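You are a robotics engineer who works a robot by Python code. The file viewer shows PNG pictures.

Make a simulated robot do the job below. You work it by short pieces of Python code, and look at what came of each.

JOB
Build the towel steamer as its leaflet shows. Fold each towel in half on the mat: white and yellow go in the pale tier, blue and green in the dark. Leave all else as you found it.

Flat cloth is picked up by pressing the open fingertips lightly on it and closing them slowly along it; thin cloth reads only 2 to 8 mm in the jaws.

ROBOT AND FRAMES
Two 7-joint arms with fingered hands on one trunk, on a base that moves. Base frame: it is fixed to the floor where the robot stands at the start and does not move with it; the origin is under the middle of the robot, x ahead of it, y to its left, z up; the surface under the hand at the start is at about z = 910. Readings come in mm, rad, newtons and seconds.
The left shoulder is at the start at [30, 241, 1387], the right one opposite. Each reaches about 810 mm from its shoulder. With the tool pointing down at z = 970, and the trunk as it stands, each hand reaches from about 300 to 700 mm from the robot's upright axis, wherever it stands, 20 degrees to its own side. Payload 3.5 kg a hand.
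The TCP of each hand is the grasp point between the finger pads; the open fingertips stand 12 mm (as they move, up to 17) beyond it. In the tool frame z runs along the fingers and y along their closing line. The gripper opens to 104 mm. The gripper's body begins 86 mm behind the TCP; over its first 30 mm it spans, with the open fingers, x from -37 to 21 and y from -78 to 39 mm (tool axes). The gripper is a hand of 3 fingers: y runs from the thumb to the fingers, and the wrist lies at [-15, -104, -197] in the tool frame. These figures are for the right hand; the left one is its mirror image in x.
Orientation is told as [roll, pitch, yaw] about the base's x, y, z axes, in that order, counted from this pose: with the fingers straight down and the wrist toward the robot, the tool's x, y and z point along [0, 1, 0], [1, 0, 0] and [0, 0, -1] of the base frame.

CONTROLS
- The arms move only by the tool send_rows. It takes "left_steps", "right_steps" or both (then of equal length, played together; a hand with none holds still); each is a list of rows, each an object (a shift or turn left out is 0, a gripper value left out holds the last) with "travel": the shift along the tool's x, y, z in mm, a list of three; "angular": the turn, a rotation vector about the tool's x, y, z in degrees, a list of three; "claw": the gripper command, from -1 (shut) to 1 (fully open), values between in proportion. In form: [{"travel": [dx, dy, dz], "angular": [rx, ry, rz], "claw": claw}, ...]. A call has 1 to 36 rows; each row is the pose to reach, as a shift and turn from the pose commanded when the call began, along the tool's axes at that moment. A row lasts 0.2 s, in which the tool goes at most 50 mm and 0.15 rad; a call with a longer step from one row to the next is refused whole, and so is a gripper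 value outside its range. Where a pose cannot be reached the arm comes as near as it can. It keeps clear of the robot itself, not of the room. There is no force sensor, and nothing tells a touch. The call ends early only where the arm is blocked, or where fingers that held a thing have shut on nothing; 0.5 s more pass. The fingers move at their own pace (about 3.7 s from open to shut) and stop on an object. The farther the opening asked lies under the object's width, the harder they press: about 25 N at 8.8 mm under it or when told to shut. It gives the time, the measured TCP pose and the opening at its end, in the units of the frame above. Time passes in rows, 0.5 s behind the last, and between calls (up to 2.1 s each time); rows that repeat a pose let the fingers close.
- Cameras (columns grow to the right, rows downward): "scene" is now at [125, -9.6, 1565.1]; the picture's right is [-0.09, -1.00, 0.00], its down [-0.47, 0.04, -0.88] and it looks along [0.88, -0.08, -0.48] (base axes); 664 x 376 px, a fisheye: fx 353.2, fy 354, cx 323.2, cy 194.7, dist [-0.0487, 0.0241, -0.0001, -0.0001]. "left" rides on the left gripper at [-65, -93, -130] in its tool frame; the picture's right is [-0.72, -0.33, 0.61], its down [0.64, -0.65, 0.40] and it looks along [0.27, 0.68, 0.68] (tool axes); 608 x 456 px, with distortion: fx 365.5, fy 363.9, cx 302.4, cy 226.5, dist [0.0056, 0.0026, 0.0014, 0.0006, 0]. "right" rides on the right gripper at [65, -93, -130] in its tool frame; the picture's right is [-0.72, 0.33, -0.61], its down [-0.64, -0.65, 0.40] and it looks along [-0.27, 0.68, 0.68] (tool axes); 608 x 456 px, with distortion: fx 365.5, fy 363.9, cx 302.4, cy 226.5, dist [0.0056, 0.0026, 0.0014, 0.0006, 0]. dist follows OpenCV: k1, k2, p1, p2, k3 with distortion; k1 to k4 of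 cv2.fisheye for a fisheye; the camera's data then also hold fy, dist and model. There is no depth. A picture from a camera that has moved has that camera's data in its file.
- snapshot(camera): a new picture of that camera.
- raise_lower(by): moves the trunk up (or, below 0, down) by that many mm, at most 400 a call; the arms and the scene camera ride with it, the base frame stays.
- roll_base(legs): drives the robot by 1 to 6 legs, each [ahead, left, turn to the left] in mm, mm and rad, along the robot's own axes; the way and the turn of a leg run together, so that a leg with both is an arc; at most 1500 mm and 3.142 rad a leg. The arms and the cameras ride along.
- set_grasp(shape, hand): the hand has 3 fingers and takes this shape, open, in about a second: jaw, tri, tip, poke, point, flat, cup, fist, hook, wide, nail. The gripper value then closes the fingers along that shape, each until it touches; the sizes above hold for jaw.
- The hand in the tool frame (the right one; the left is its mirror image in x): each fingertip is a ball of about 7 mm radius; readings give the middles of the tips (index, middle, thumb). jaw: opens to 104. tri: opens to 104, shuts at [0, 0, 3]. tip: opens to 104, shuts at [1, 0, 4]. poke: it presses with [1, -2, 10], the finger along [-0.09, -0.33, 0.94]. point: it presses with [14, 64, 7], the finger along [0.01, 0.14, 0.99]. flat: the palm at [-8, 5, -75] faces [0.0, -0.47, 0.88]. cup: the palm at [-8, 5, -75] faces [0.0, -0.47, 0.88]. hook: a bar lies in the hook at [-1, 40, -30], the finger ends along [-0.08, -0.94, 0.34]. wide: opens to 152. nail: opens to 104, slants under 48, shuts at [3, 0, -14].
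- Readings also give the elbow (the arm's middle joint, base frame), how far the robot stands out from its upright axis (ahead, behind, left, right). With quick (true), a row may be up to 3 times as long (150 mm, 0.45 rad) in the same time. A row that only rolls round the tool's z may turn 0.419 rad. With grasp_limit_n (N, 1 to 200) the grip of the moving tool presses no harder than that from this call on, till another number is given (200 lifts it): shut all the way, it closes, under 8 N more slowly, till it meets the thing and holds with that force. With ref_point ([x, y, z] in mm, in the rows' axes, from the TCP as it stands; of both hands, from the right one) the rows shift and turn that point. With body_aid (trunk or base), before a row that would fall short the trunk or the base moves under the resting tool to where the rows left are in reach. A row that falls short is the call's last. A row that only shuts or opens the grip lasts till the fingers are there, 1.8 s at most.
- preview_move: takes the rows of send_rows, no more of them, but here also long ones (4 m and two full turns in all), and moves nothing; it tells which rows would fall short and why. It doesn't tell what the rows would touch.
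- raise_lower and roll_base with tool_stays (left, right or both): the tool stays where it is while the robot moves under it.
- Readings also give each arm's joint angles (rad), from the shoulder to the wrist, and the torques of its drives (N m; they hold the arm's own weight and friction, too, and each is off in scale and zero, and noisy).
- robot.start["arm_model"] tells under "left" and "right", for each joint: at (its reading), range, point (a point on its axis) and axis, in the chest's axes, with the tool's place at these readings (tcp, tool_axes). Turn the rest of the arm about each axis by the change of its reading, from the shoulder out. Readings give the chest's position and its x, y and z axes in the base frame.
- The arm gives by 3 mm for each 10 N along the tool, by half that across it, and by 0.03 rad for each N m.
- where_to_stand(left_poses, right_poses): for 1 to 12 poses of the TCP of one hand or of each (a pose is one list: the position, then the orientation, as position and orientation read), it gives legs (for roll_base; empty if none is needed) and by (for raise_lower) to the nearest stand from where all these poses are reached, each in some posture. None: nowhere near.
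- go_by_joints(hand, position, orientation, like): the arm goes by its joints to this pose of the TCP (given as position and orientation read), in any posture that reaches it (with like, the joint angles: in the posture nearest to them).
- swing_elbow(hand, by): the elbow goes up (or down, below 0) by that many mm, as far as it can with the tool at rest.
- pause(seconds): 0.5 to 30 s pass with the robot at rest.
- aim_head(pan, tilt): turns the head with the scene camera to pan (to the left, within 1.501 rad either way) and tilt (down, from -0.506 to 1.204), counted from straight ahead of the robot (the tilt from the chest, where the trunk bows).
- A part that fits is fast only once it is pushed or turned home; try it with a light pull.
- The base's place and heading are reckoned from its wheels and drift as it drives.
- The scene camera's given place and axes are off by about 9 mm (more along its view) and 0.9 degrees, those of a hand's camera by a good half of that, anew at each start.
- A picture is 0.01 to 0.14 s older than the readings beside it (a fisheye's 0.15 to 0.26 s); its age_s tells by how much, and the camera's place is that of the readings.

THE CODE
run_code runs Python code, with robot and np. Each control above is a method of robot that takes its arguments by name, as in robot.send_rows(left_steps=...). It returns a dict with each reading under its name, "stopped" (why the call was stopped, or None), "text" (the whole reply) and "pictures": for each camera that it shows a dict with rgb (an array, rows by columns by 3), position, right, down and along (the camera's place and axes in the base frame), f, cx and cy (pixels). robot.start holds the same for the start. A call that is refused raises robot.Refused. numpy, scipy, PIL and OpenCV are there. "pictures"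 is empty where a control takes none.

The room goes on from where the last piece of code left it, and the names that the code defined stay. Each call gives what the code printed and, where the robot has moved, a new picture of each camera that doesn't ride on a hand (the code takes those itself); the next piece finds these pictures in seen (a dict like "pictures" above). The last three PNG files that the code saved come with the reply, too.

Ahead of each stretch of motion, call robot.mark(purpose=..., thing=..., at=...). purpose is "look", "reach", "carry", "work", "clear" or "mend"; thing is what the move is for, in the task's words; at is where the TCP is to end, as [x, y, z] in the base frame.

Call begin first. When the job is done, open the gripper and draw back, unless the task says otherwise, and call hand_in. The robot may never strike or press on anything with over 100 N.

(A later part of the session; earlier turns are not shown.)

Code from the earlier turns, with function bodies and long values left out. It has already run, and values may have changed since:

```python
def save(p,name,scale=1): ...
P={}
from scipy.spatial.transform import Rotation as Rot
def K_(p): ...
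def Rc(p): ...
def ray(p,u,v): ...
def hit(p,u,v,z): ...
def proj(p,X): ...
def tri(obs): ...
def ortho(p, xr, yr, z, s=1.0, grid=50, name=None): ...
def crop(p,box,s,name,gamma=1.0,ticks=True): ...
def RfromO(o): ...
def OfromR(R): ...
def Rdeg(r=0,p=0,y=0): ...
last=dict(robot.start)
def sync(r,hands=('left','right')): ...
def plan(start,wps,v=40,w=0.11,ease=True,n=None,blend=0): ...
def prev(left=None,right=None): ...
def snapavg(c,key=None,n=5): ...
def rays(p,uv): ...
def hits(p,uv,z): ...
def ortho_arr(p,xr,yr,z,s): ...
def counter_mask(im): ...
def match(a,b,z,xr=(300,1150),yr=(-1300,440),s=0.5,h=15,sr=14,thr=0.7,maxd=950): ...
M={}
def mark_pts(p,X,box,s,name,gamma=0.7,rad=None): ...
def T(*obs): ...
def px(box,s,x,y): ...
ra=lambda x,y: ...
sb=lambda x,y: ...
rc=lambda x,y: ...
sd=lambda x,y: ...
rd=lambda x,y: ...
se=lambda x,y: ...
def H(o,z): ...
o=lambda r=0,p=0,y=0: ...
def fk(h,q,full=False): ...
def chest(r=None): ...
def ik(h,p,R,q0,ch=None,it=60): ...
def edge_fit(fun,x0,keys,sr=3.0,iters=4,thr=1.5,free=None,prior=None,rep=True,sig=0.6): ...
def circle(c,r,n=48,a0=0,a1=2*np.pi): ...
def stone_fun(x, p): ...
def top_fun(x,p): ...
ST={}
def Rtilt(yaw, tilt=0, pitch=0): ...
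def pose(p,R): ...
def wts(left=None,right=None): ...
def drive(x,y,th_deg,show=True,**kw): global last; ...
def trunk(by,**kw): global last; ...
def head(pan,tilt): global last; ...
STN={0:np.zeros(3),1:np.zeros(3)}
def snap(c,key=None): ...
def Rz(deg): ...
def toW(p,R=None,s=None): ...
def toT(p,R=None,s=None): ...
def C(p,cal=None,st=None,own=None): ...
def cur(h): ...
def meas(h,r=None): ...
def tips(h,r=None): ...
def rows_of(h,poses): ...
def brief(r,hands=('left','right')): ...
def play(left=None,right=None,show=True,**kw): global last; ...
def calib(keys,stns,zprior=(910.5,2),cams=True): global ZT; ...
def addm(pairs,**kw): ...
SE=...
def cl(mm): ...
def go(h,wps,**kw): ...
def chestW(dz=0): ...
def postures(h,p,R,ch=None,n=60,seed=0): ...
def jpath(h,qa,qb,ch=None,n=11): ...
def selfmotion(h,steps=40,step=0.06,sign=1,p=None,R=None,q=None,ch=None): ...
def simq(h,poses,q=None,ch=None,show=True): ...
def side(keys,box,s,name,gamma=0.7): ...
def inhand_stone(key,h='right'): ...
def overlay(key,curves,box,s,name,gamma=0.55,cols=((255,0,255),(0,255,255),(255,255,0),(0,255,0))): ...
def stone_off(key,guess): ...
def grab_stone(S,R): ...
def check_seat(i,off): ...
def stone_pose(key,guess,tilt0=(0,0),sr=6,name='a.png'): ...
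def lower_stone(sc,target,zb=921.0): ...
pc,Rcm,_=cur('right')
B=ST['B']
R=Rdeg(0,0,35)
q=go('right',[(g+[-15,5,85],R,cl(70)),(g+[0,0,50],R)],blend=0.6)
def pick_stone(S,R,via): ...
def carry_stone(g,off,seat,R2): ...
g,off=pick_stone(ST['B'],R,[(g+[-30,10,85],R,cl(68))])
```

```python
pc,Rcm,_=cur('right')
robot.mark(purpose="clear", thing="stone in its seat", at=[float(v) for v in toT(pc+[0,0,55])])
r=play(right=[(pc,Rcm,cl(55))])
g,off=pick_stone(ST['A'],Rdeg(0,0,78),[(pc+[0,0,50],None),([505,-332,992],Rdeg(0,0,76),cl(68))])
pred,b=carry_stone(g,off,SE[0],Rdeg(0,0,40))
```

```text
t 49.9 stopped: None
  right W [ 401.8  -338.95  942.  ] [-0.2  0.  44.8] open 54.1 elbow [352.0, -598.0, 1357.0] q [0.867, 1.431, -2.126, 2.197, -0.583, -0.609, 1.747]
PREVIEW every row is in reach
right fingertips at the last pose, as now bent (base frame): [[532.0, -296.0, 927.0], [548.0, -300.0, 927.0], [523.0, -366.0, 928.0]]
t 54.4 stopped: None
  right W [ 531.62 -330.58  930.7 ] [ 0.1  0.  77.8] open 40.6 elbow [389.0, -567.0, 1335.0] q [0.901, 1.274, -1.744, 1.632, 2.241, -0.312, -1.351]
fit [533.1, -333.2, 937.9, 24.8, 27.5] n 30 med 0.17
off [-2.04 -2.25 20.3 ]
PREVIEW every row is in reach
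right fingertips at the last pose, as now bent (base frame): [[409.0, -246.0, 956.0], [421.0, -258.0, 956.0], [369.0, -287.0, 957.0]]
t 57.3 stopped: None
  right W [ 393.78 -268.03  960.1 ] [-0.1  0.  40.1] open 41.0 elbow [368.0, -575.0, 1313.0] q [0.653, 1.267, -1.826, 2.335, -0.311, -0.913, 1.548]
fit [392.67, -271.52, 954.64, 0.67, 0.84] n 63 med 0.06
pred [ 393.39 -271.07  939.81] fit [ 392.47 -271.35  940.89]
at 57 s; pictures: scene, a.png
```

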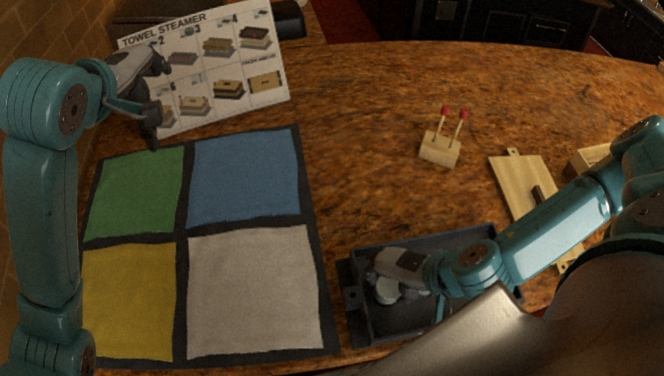

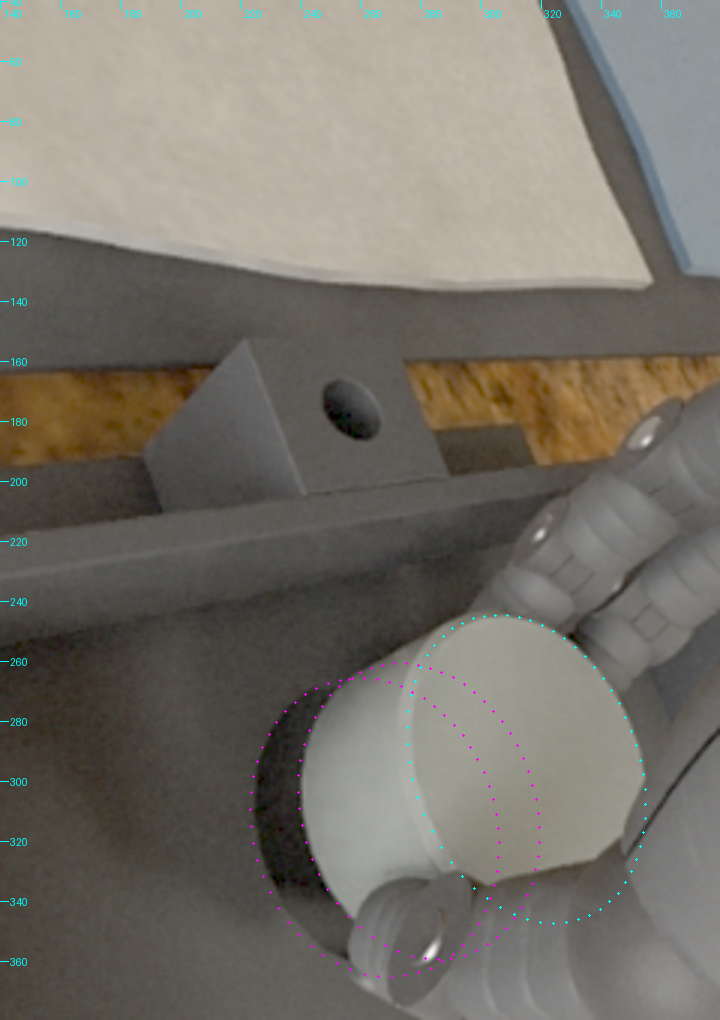

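```python
P['holeL_view']=P['h']
lower_stone(np.array([393.4,-271.1,939.8]),[393.4,-270.4])
```

```text
t 58.5 stopped: None
  right W [ 394.18 -267.23  941.6 ] [-0.1  0.  40.1] open 41.0 elbow [369.0, -569.0, 1302.0] q [0.623, 1.225, -1.82, 2.269, -0.344, -0.897, 1.58]
bottom [ 393.8 -270.3  921.3]
fit [400.32, -268.4, 928.5, -1.27, -5.59] n 63 med 0.37
fit bottom [ 401.66 -268.71  914.82]
at 59 s; pictures: scene, a.png
```

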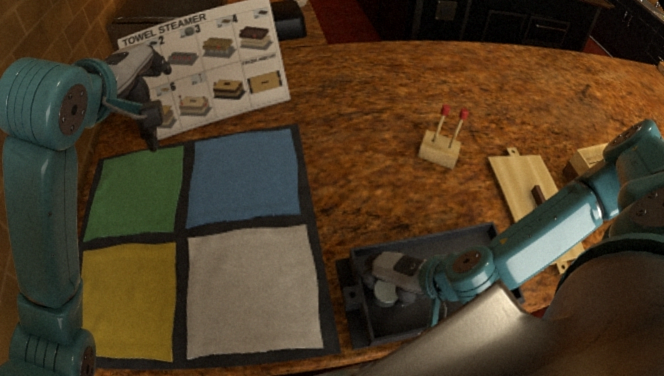

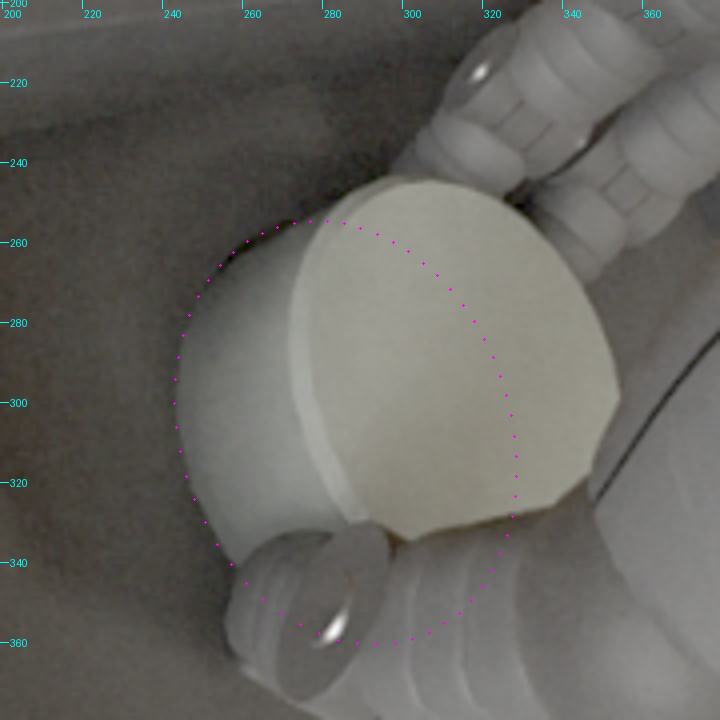

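```python
def relW(x,y,z,r=0,p=0,yaw=0):
    bx,by,bh=last['robot x, y, heading']; Q=Rz(np.degrees(bh))
    return toW(Q@np.array([x,y,z],float)+[bx,by,0],Q@Rdeg(r,p,yaw))
pc,Rcm,_=cur('right')
pr_,Rr=relW(470,-185,1140); pl_,Rl=relW(470,185,1140)
robot.mark(purpose="clear", thing="stone in its seat", at=[float(v) for v in toT(pr_)])
r=play(right=[(pc,Rcm,cl(55))])
qr=go('right',[(pc+[0,0,55],None),(pr_,Rr,cl(62))],blend=0.8); ql=go('left',[(pl_,Rl,cl(62))],n=len(qr))
if 'every row is in reach' in prev(left=ql,right=qr)['text']:
    r=play(left=ql,right=qr); p=snapavg('scene','s4'); crop(p,(300,180,560,376),5,'a.png',0.55)
```

```text
t 59.7 stopped: None
  right W [ 394.18 -267.03  941.7 ] [-0.1  0.  40.1] open 54.4 elbow [369.0, -569.0, 1302.0] q [0.623, 1.227, -1.82, 2.269, -0.344, -0.895, 1.578]
PREVIEW every row is in reach
left fingertips at the last pose, as now bent (base frame): [[506.0, 231.0, 1138.0], [500.0, 248.0, 1137.0], [396.0, 192.0, 1138.0]]
right fingertips at the last pose, as now bent (base frame): [[620.0, -109.0, 1136.0], [627.0, -124.0, 1136.0], [557.0, -141.0, 1137.0]]
t 62.4 stopped: None
  left W [ 452.08  214.82 1140.1 ] [ 0.1  0.  22.4] open 60.8 elbow [127.0, 278.0, 1190.0] q [0.579, 0.456, -0.545, 2.059, 0.34, -1.726, 0.672]
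  right W [ 592.23 -128.03 1140.2 ] [-0.3  0.3 22.3] open 61.4 elbow [473.0, -459.0, 1346.0] q [1.264, 0.873, -1.435, 2.068, 0.726, -1.344, 1.253]
at 62 s; pictures: scene, a.png
```

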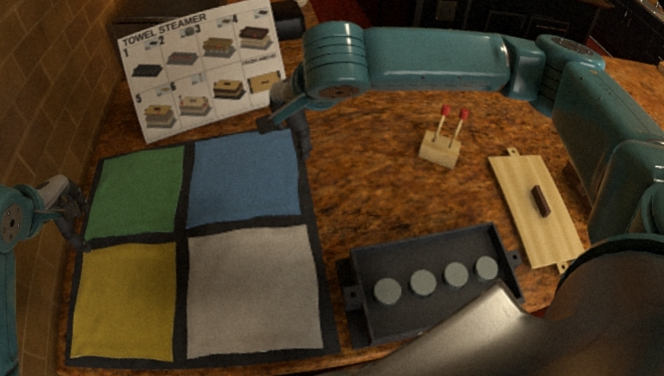

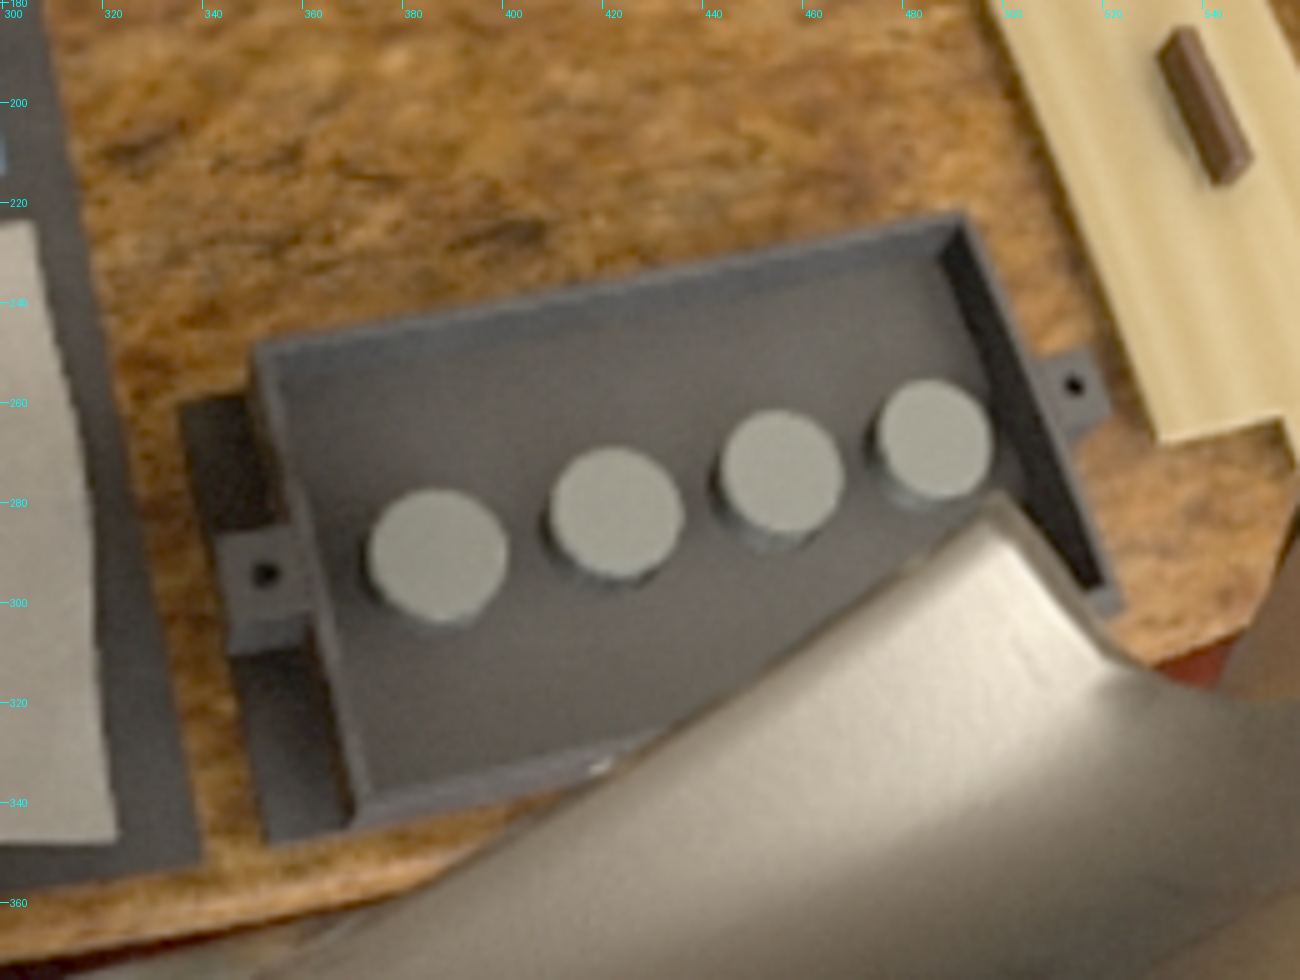

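```python
print(hit(C('s2'),637,72,910),hit(C('s2'),660,45,910),hit(C('s2'),660,120,0),hit(C('s2'),640,200,0))
crop(P['s2'],(500,0,664,260),4,'a.png',0.55)
addm([('s4','s3'),('s4','s2'),('s4','r1'),('r9','r2'),('r9','s3')])
calib(['scene','s2','left','r1','r2','s3','r3','s4','r9'],[1])
```

```text
[  394.81 -2063.89   910.  ] [  496.32 -3159.     910.  ] [  187.19 -4280.44     0.  ] [ -120.74 -2629.39     0.  ]
r1-s2 n=111 0.04; r1-scene n=99 0.04; left-s2 n=35 0.05; left-scene n=23 0.05; left-r1 n=28 0.05; s2-scene n=133 0.03; s3-s2 n=140 0.03; s3-r1 n=126 0.03; r2-s3 n=86 0.05; r2-r1 n=76 0.03; r2-s2 n=86 0.03; s3-left n=40 0.04; r2-left n=42 0.05; s3-scene n=121 0.04; r3-r2 n=4 0.03; r3-s3 n=4 0.03; s4-s3 n=109 0.02; s4-s2 n=93 0.03; s4-r1 n=73 0.04; r9-r2 n=4 0.05; r9-s3 n=40 0.06; 
{'scene': [8.19, -3.46, 18.05, 0.46, 0.43, 0.36], 'left': [2.1, -0.97, -4.37, 0.43, 0.03, -0.42], 'right': [-5.33, 1.32, -0.68, 0.55, -0.38, 0.84]} ZT 910.21 sd [1.4, 1.17, 1.29, 0.06, 0.08, 0.08, 1.33, 1.26, 1.66, 0.1, 0.11, 0.12, 1.28, 1.08, 1.17, 0.08, 0.07, 0.08, 1.55]
stn {1: [0.14, 0.18, -0.11]} own {'s3': [-0.11, -0.32, 0.87, 0.04, 0.01, -0.01], 'r3': [-0.34, -0.02, -0.02, -0.0, 0.03, -0.0], 's4': [0.1, 0.31, -0.2, -0.02, -0.02, 0.02], 'r9': [0.07, 0.14, 0.09, 0.02, -0.0, 0.02]}
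at 62 s; pictures: a.png
```

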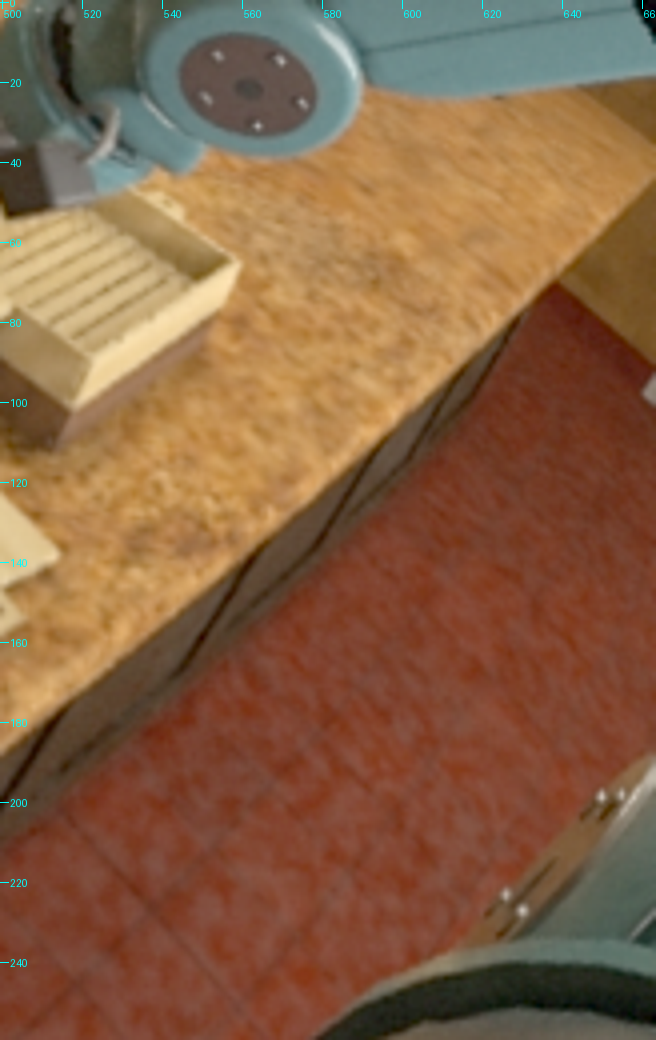

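```python
robot.mark(purpose="reach", thing="pale tier", at=[550,-1170,1140])
STN[2]=STN[1].copy(); 
r=drive(67,-1021,4.2); stn=2
head(0,0.95)
save(snapavg('scene','s5'),'a.png',2); save(snapavg('right','r10'),'b.png',2); save(snapavg('left','l10'),'c.png',2)
```

```text
t 67.2 stopped: None
  left W [ 518.68 -812.46 1140.6 ] [0.1 0.  3.3] open 60.8 elbow [235.0, -648.0, 1190.0] q [0.583, 0.454, -0.545, 2.058, 0.34, -1.728, 0.672]
  right W [  539.25 -1181.7   1140.2 ] [-0.3  0.3  3.4] open 61.4 elbow [322.0, -1457.0, 1346.0] q [1.264, 0.873, -1.435, 2.068, 0.724, -1.344, 1.253]
  base [64.6, -1020.1, 0.061] chest [69.3, -1018.0, 1412.2]
at 69 s; pictures: scene, a.png, b.png, c.png
```

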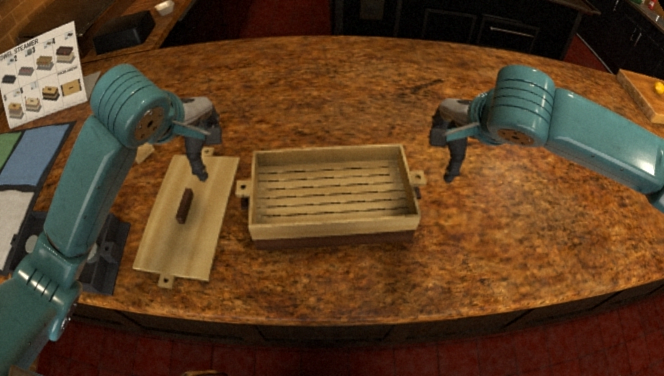

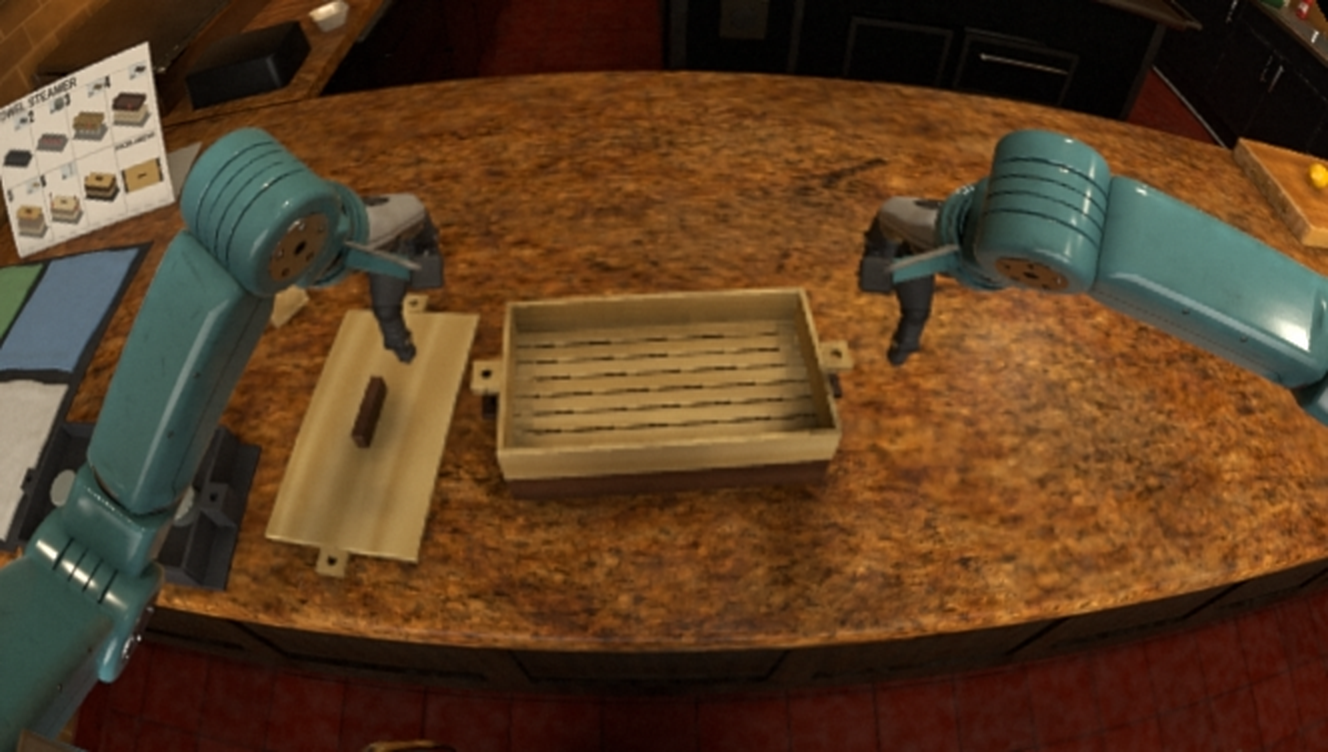

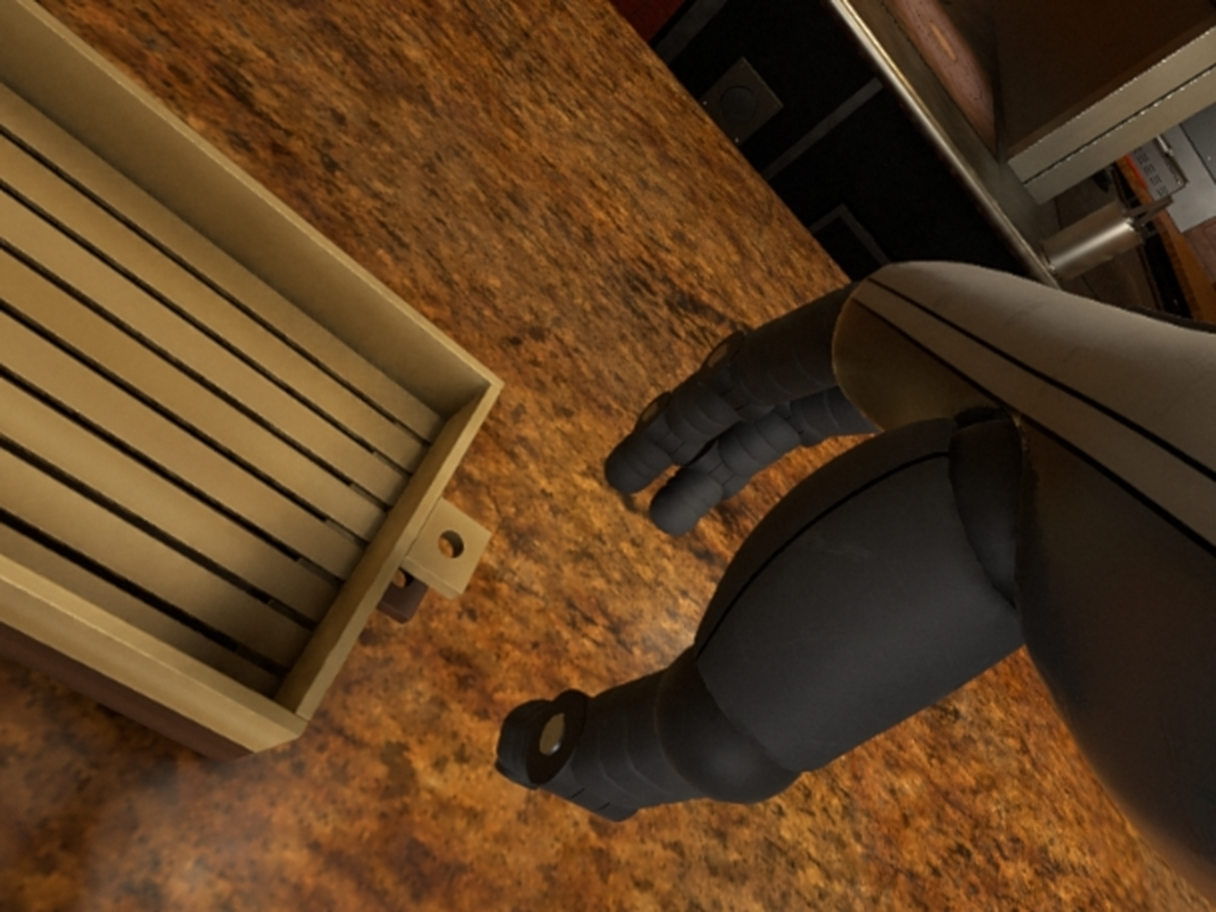

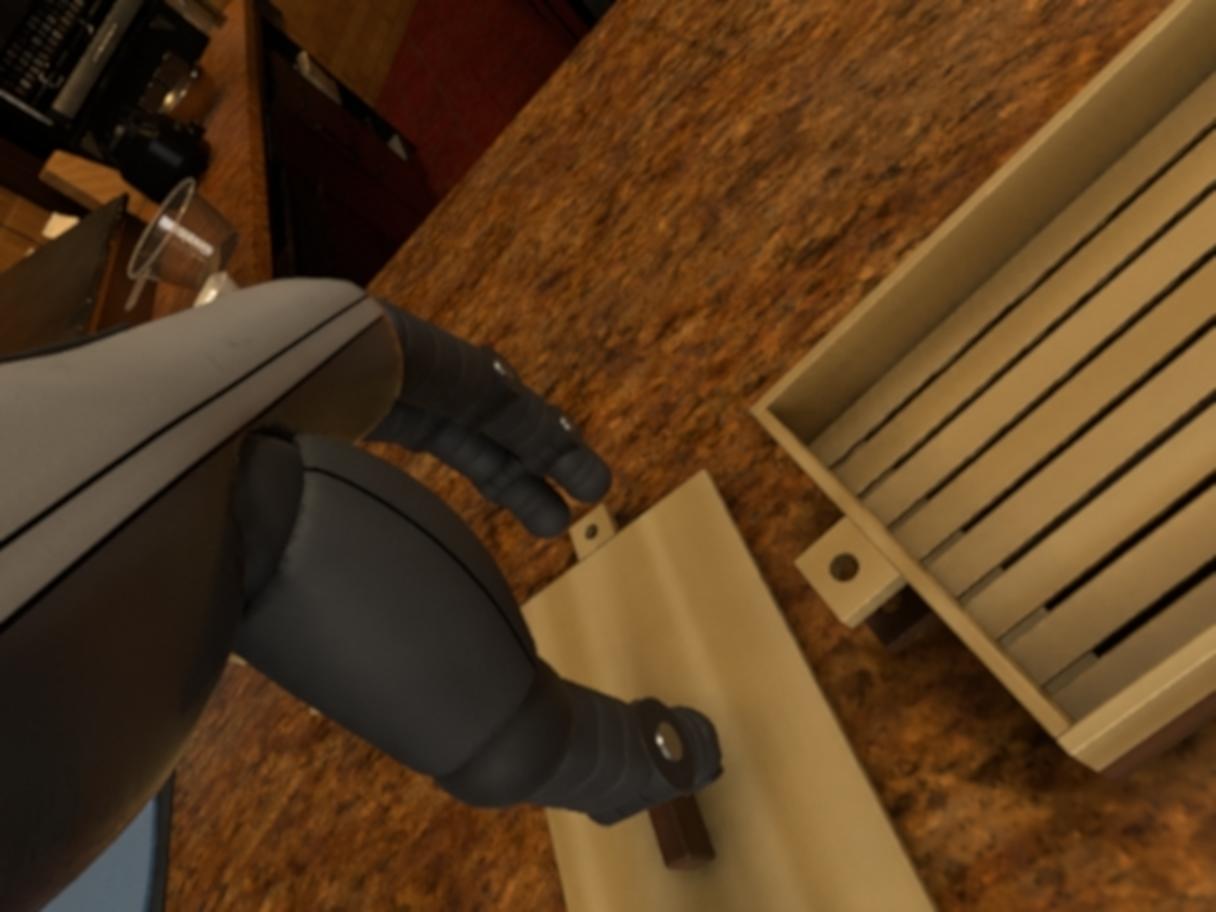

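```python
addm([('s5','s4'),('s5','s3'),('s5','r1'),('s5','s2')],sr=20,maxd=1100); print([len(M[k]) for k in [('s5','s4'),('s5','s3'),('s5','r1'),('s5','s2')]])
calib(['s5'],[2],cams=False)
addm([('s5','s4'),('s5','s3'),('s5','r1'),('s5','s2')],maxd=1000); addm([('r10','s5'),('l10','s5'),('l10','r10')],yr=(-1700,0))
calib(['scene','s2','left','r1','r2','s3','r3','s4','r9','s5','r10','l10'],[1,2])
crop(P['r10'],(100,150,300,400),5,'a.png',0.6); crop(P['l10'],(360,170,600,410),5,'b.png',0.6); crop(P['s5'],(225,130,440,260),6,'c.png',0.6)
```

```text
[33, 114, 19, 122]
s5-s4 n=33 0.03; s5-s3 n=114 0.04; s5-r1 n=19 0.05; s5-s2 n=122 0.04; 
stn {2: [-2.35, -1.15, -0.07]} own {'s5': [0.0, -0.24, -0.35, -0.05, 0.06, -0.04]}
r1-s2 n=111 0.04; r1-scene n=99 0.04; left-s2 n=35 0.05; left-scene n=23 0.05; left-r1 n=28 0.05; s2-scene n=133 0.03; s3-s2 n=140 0.03; s3-r1 n=126 0.03; r2-s3 n=86 0.05; r2-r1 n=76 0.03; r2-s2 n=86 0.03; s3-left n=40 0.04; r2-left n=42 0.05; s3-scene n=121 0.04; r3-r2 n=4 0.03; r3-s3 n=4 0.03; s4-s3 n=109 0.02; s4-s2 n=93 0.03; s4-r1 n=73 0.04; r9-r2 n=4 0.05; r9-s3 n=40 0.06; s5-s4 n=38 0.02; s5-s3 n=75 0.03; s5-r1 n=19 0.04; s5-s2 n=66 0.04; r10-s5 n=107 0.04; l10-s5 n=118 0.03; l10-r10 n=31 0.04; 
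{'scene': [7.97, -3.09, 17.8, 0.43, 0.45, 0.35], 'left': [2.43, -0.49, -3.47, 0.42, 0.12, -0.41], 'right': [-5.61, 1.16, -0.71, 0.51, -0.35, 0.85]} ZT 909.93 sd [1.23, 1.06, 1.25, 0.04, 0.07, 0.08, 1.18, 1.13, 1.43, 0.09, 0.08, 0.09, 1.16, 0.98, 1.12, 0.07, 0.06, 0.08, 1.45]
stn {1: [0.38, 0.35, -0.12], 2: [-2.25, -0.5, -0.03]} own {'r9': [-0.01, 0.19, 0.09, 0.03, -0.01, 0.02], 's5': [-0.01, 0.04, -0.23, -0.04, -0.0, -0.07], 'r10': [0.2, -0.08, -0.21, -0.07, 0.06, 0.0], 'l10': [0.1, 0.01, 0.35, 0.01, 0.03, -0.01]}
at 69 s; pictures: a.png, b.png, c.png
```

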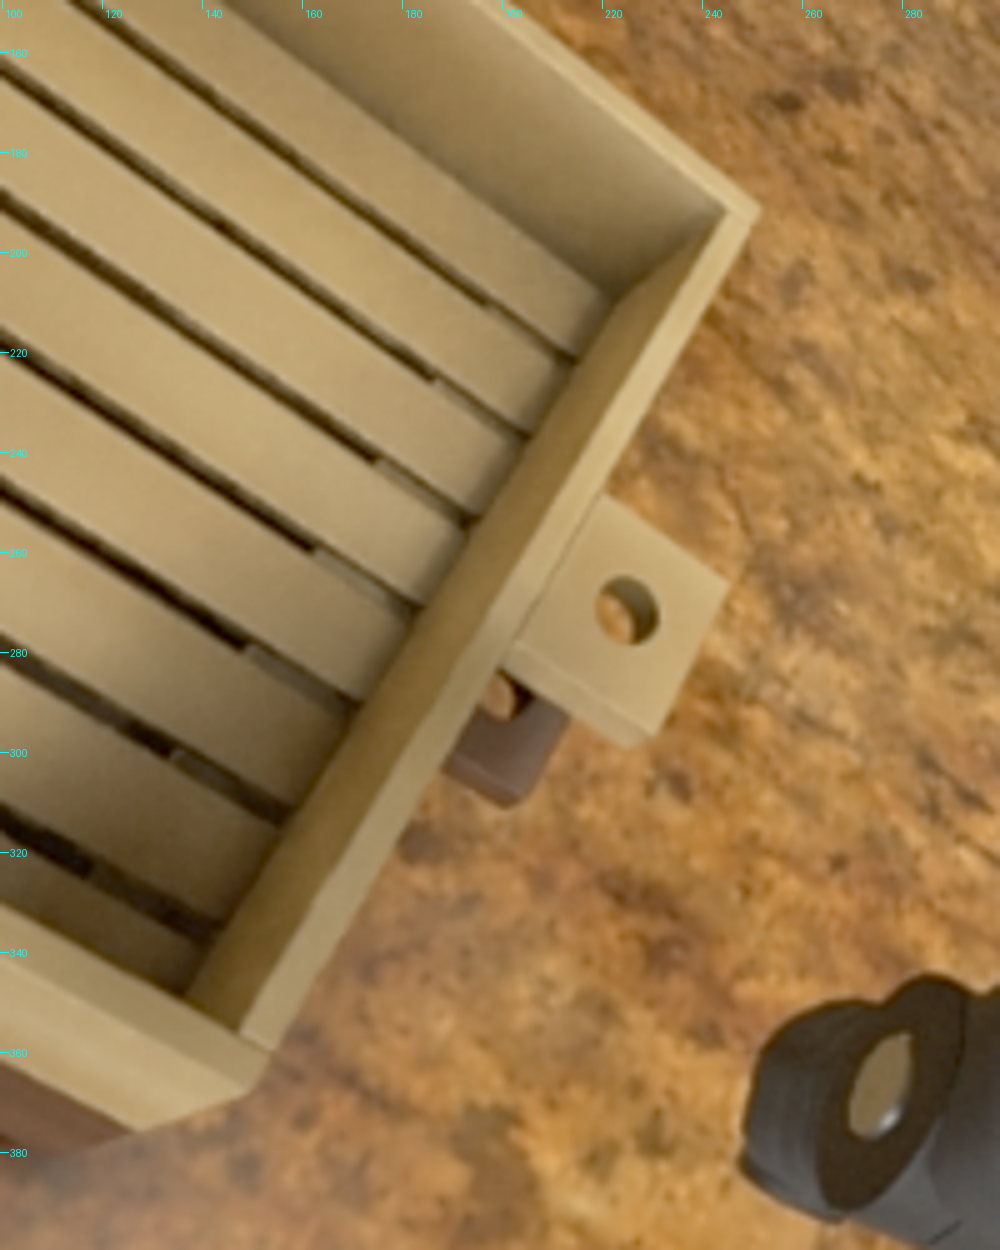

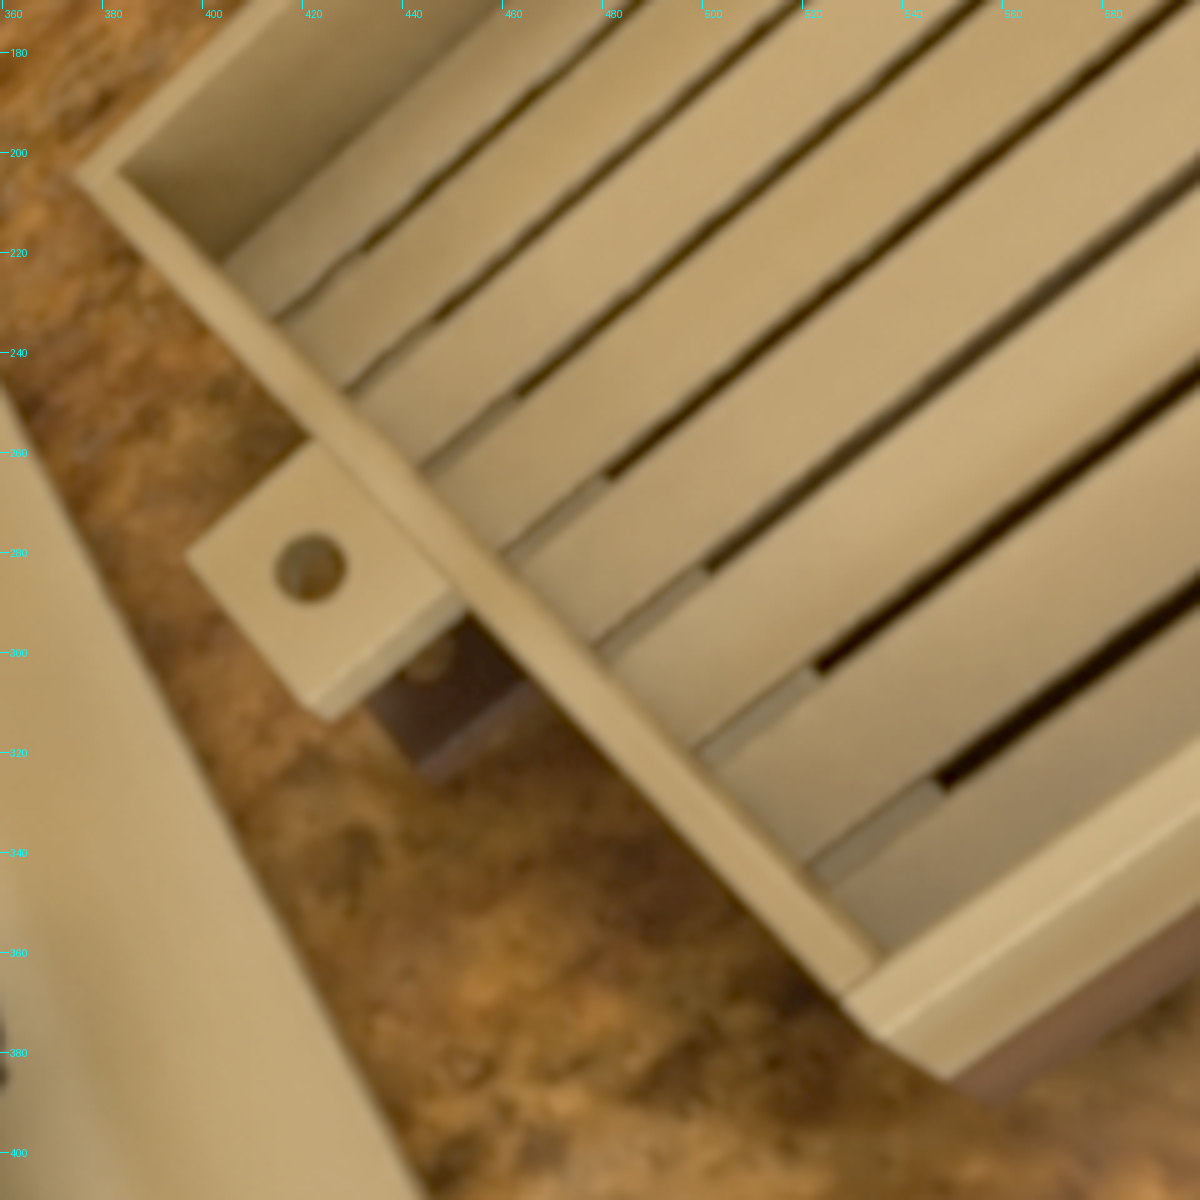

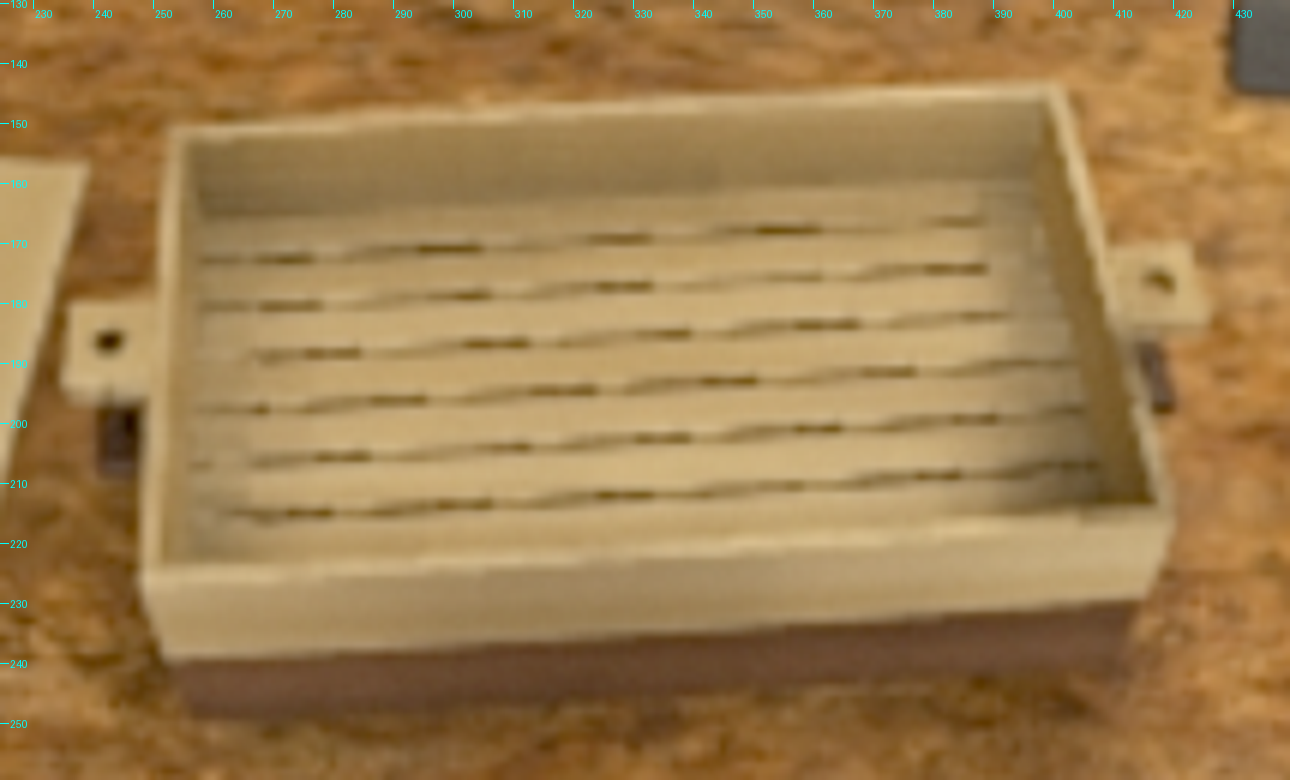

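```python
np.set_printoptions(precision=1,suppress=True,linewidth=200)
a=lambda x,y:('r10',)+px((100,150),5,x,y); b=lambda x,y:('l10',)+px((360,170),5,x,y); c=lambda x,y:('s5',)+px((225,130),6,x,y)
pt={}
for n,o in dict(FR=(a(762,209),c(1063,83)),NR=(a(270,1052),c(1174,521)),hR=(a(628,610),c(1159,281)),FL=(b(72,180),c(170,126)),NL=(b(880,1037),c(137,585)),hL=(b(311,569),c(109,342)),
     NRb=(a(140,1133),c(1146,597)),NLb=(b(945,1077),c(165,662)),lugL1=(b(183,555),c(68,300)),lugR1=(a(730,586),c(1190,241))).items():
    pt[n],e=T(*o); print(n,pt[n],e)
zt=1028
print('len',np.linalg.norm(pt['FR']-pt['FL']),np.linalg.norm(pt['NR']-pt['NL']),'w',np.linalg.norm(pt['FR']-pt['NR']),np.linalg.norm(pt['FL']-pt['NL']),'holes',np.linalg.norm(pt['hR']-pt['hL']))
cen=(pt['hR']+pt['hL'])/2; ang=np.degrees(np.arctan2(pt['hR'][0]-pt['hL'][0],pt['hL'][1]-pt['hR'][1])); print(cen,ang)
loc=lambda X:Rz(-ang)@(X-cen)
for n,o in dict(inner=a(725,211),l1=a(730,586),l2=a(652,730),l3=a(527,647),l4=a(607,494),h1=a(595,608),h2=a(661,612),L1=b(183,555),L2=b(312,705),L3=b(452,590),Lin=b(115,172)).items(): print(n,loc(H(o,cen[2])))
for z in (8,10,12,14): print(z,loc(H(a(632,750),cen[2]-z)),loc(H(b(329,722),cen[2]-z)))
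for z in (44,48,52): print('floor',z,loc(H(a(612,301),cen[2]-z)),loc(H(b(220,265),cen[2]-z)))
for z in (50,54,58): print('dark lug',z,loc(H(a(522,793),cen[2]-z)),loc(H(b(420,768),cen[2]-z)))
print(loc(H(c(185,718),910)),loc(H(c(1128,672),910)))
```

```text
FR [  683.4 -1148.1  1011.2] [0.1, 0.1]
NR [  518.1 -1175.5   992.7] [0.2, 0.2]
hR [  597.8 -1174.1  1010.9] [0.2, 0.2]
FL [ 648.6 -839.8 1003.3] [0.9, 0.9]
NL [ 465.8 -866.  1009.2] [0.1, 0.1]
hL [ 553.6 -839.2 1007.3] [0.1, 0.1]
NRb [  507.7 -1172.8   963.2] [0.3, 0.3]
NLb [ 466.2 -865.7  960.7] [0.2, 0.2]
lugL1 [ 563.3 -825.  1015.4] [0.1, 0.1]
lugR1 [  609.7 -1184.2  1018.1] [0.0, 0.0]
len 310.3172331082954 314.3121532171708 w 168.5990848372023 184.7020395858869 holes 337.8309737219126
[  575.7 -1006.7  1009.1] 7.5188058625294945
inner [  83.5 -148.8    0. ]
l1 [  16.3 -183.5    0. ]
l2 [ -14.4 -182.7    0. ]
l3 [ -14.8 -158.2    0. ]
l4 [  16.7 -156.8    0. ]
h1 [  -2.2 -164.6    0. ]
h2 [   4.2 -174.8    0. ]
L1 [ 15.1 182.9   0. ]
L2 [-17.4 181.7   0. ]
L3 [-17.5 155.2   0. ]
Lin [ 82.3 149.1   0. ]
8 [ -15.2 -183.9   -8. ] [-17.5 182.6  -8. ]
10 [ -14.1 -184.6  -10. ] [-16.6 182.9 -10. ]
12 [ -13.1 -185.3  -12. ] [-15.7 183.2 -12. ]
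14 [ -12.1 -185.9  -14. ] [-14.9 183.6 -14. ]
floor 44 [  84.1 -147.8  -44. ] [ 82.8 148.6 -44. ]
floor 48 [  87.2 -148.5  -48. ] [ 85.6 148.7 -48. ]
floor 52 [  90.3 -149.2  -52. ] [ 88.5 148.9 -52. ]
dark lug 50 [ -12.6 -183.1  -50. ] [-15.1 182.3 -50. ]
dark lug 54 [ -10.7 -184.3  -54. ] [-13.6 182.8 -54. ]
dark lug 58 [  -8.9 -185.4  -58. ] [-12.  183.4 -58. ]
[-84.3 156.9 -99.1] [ -88.5 -161.4  -99.1]
at 69 s; pictures: none, as the robot has not moved
```

```python
np.set_printoptions(precision=2,suppress=True,linewidth=200)
def seg(a,b,n):
    a=np.array(a,float); b=np.array(b,float); f=(np.arange(n)+.5)/n; return a+f[:,None]*(b-a),np.tile((b-a)/np.linalg.norm(b-a),(n,1))
def cat(*L): return np.concatenate([l[0] for l in L]),np.concatenate([l[1] for l in L])
def Rbox(x): return Rz(x[3])@Rot.from_euler('xy',[x[4],x[5]],degrees=True).as_matrix()
def tier_fun(x,cam):
    # cx,cy,ztop,ang,roll,pitch,hw,hl,hh(hole),hr,height
    hw,hl,hh,hr,ht=x[6:11]; R=Rbox(x); c=R.T@(cam['position']-x[:3]); L=[]
    L.append(seg([hw,-hl+8,0],[hw,hl-8,0],30))
    for s in (1,-1):
        if s*c[1]<hl+15 or cam['cam']!='scene': L+= [seg([-hw+6,s*hl,0],[-22,s*hl,0],8),seg([22,s*hl,0],[hw-6,s*hl,0],8)]
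        if cam['cam']!='scene': L.append(circle([0,s*hh,0],hr,16))
    if c[0]<-hw-20: L.append(seg([-hw,-hl+8,-ht],[-hw,hl-8,-ht],20))
    X,Tg=cat(*L); return X@R.T+x[:3],Tg@R.T
TI=edge_fit(tier_fun,[575.7,-1006.7,1010,7.5,0,0,88,155,169,5.5,48],['r10','l10','s5'],free=[0,1,2,3,6,7,8,9,10],sr=3)
TI=edge_fit(tier_fun,TI,['r10','l10','s5','r1','s3'],free=[0,1,2,3,6,7,8,9,10],sr=2)
overlay('r10',[tier_fun(TI,C('r10'))[0]],(0,100,300,400),3,'a.png'); overlay('l10',[tier_fun(TI,C('l10'))[0]],(340,100,608,400),3,'b.png')
def tray_fun(x,cam):
    hw,hl,hh,hr=x[6:10]; R=Rbox(x); L=[seg([hw,-hl+8,0],[hw,hl-8,0],30)]
    for s in (1,-1): L.append(circle([0,s*hh,0],hr,16))
    for k in range(4): L.append(circle([0,(k-1.5)*70,-30],26,24)) if cam.get('seats') else None
    X,Tg=cat(*L); return X@R.T+x[:3],Tg@R.T
for k in ('r1','s2','s3'): P[k]['seats']=True
BA=edge_fit(tray_fun,[400.6,-375.4,958,4.2,0,0,88,155,169,5.5],['r1','s2','s3','r6','holeL_view'],free=[0,1,2,3,6,8,9],sr=3)
overlay('holeL_view',[tray_fun(BA,C('holeL_view'))[0]],(160,100,400,260),4,'c.png')
```

```text
Traceback (most recent call last):
  File "code43", line 16, in <module>
    TI=edge_fit(tier_fun,[575.7,-1006.7,1010,7.5,0,0,88,155,169,5.5,48],['r10','l10','s5'],free=[0,1,2,3,6,7,8,9,10],sr=3)
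  File "code12", line 27, in edge_fit
    o=least_squares(res,x[free],loss='cauchy',f_scale=0.35); x[free]=o.x
  File "code12", line 24, in res
    R.append((((proj(p,fun(xx,p)[0])-e)*n).sum(1))[ok])
                ~~~~~~~~~~~~~~~~~~~~^~
ValueError: operands could not be broadcast together with shapes (94,2) (114,2)
at 69 s; pictures: none, as the robot has not moved
```

```python
def mk_tier(x0,near=True,holes=True):
    x0=np.array(x0,float)
    def fun(x,cam):
        hw,hl,hh,hr,ht=x[6:11]; R=Rbox(x); c=Rbox(x0).T@(cam['position']-x0[:3]); L=[]
        L.append(seg([hw,-hl+8,0],[hw,hl-8,0],30))
        for s in (1,-1):
            if s*c[1]<155: L+= [seg([-hw+6,s*hl,0],[-22,s*hl,0],8),seg([22,s*hl,0],[hw-6,s*hl,0],8)]
            if cam['cam']!='scene' and holes: L.append(circle([0,s*hh,0],hr,16))
        if c[0]<-100 and near: L.append(seg([-hw,-hl+8,-ht],[-hw,hl-8,-ht],20))
        X,Tg=cat(*L); return X@R.T+x[:3],Tg@R.T
    return fun
x0=[575.7,-1006.7,1010,7.5,0,0,88,155,169,5.5,48]; tf=mk_tier(x0)
TI=edge_fit(tf,x0,['r10','l10','s5'],free=[0,1,2,3,6,7,8,9,10],sr=3)
TI=edge_fit(tf,TI,['r10','l10','s5','r1','s3'],free=[0,1,2,3,6,7,8,9,10],sr=2)
overlay('r10',[tf(TI,C('r10'))[0]],(0,100,300,400),3,'a.png'); overlay('l10',[tf(TI,C('l10'))[0]],(340,100,608,400),3,'b.png')
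def tray_fun(x,cam):
    hw,hl,hh,hr=x[6:10]; R=Rbox(x); L=[seg([hw,-hl+8,0],[hw,hl-8,0],30)]
    for s in (1,-1): L.append(circle([0,s*hh,0],hr,16))
    if cam.get('seats'):
        for k in range(4): L.append(circle([0,(k-1.5)*70,-30],26,24))
    X,Tg=cat(*L); return X@R.T+x[:3],Tg@R.T
for k in ('r1','s2','s3'): P[k]['seats']=True
BA=edge_fit(tray_fun,[400.6,-375.4,958,4.2,0,0,88,155,169,5.5],['r1','s2','s3','r6','holeL_view'],free=[0,1,2,3,6,8,9],sr=3)
overlay('holeL_view',[tray_fun(BA,C('holeL_view'))[0]],(160,100,400,260),4,'c.png')
```

```text
fit [576.62, -1007.06, 1007.31, 7.82, 0.0, 0.0, 90.74, 155.62, 169.61, 5.57, 45.04] n 193 med 0.15
fit [575.79, -1007.03, 1009.08, 7.81, 0.0, 0.0, 89.99, 155.34, 169.22, 5.45, 46.57] n 285 med 0.15
fit [400.19, -374.96, 957.15, 4.06, 0.0, 0.0, 90.16, 155.0, 168.86, 4.77] n 474 med 0.16
at 69 s; pictures: a.png, b.png, c.png
```

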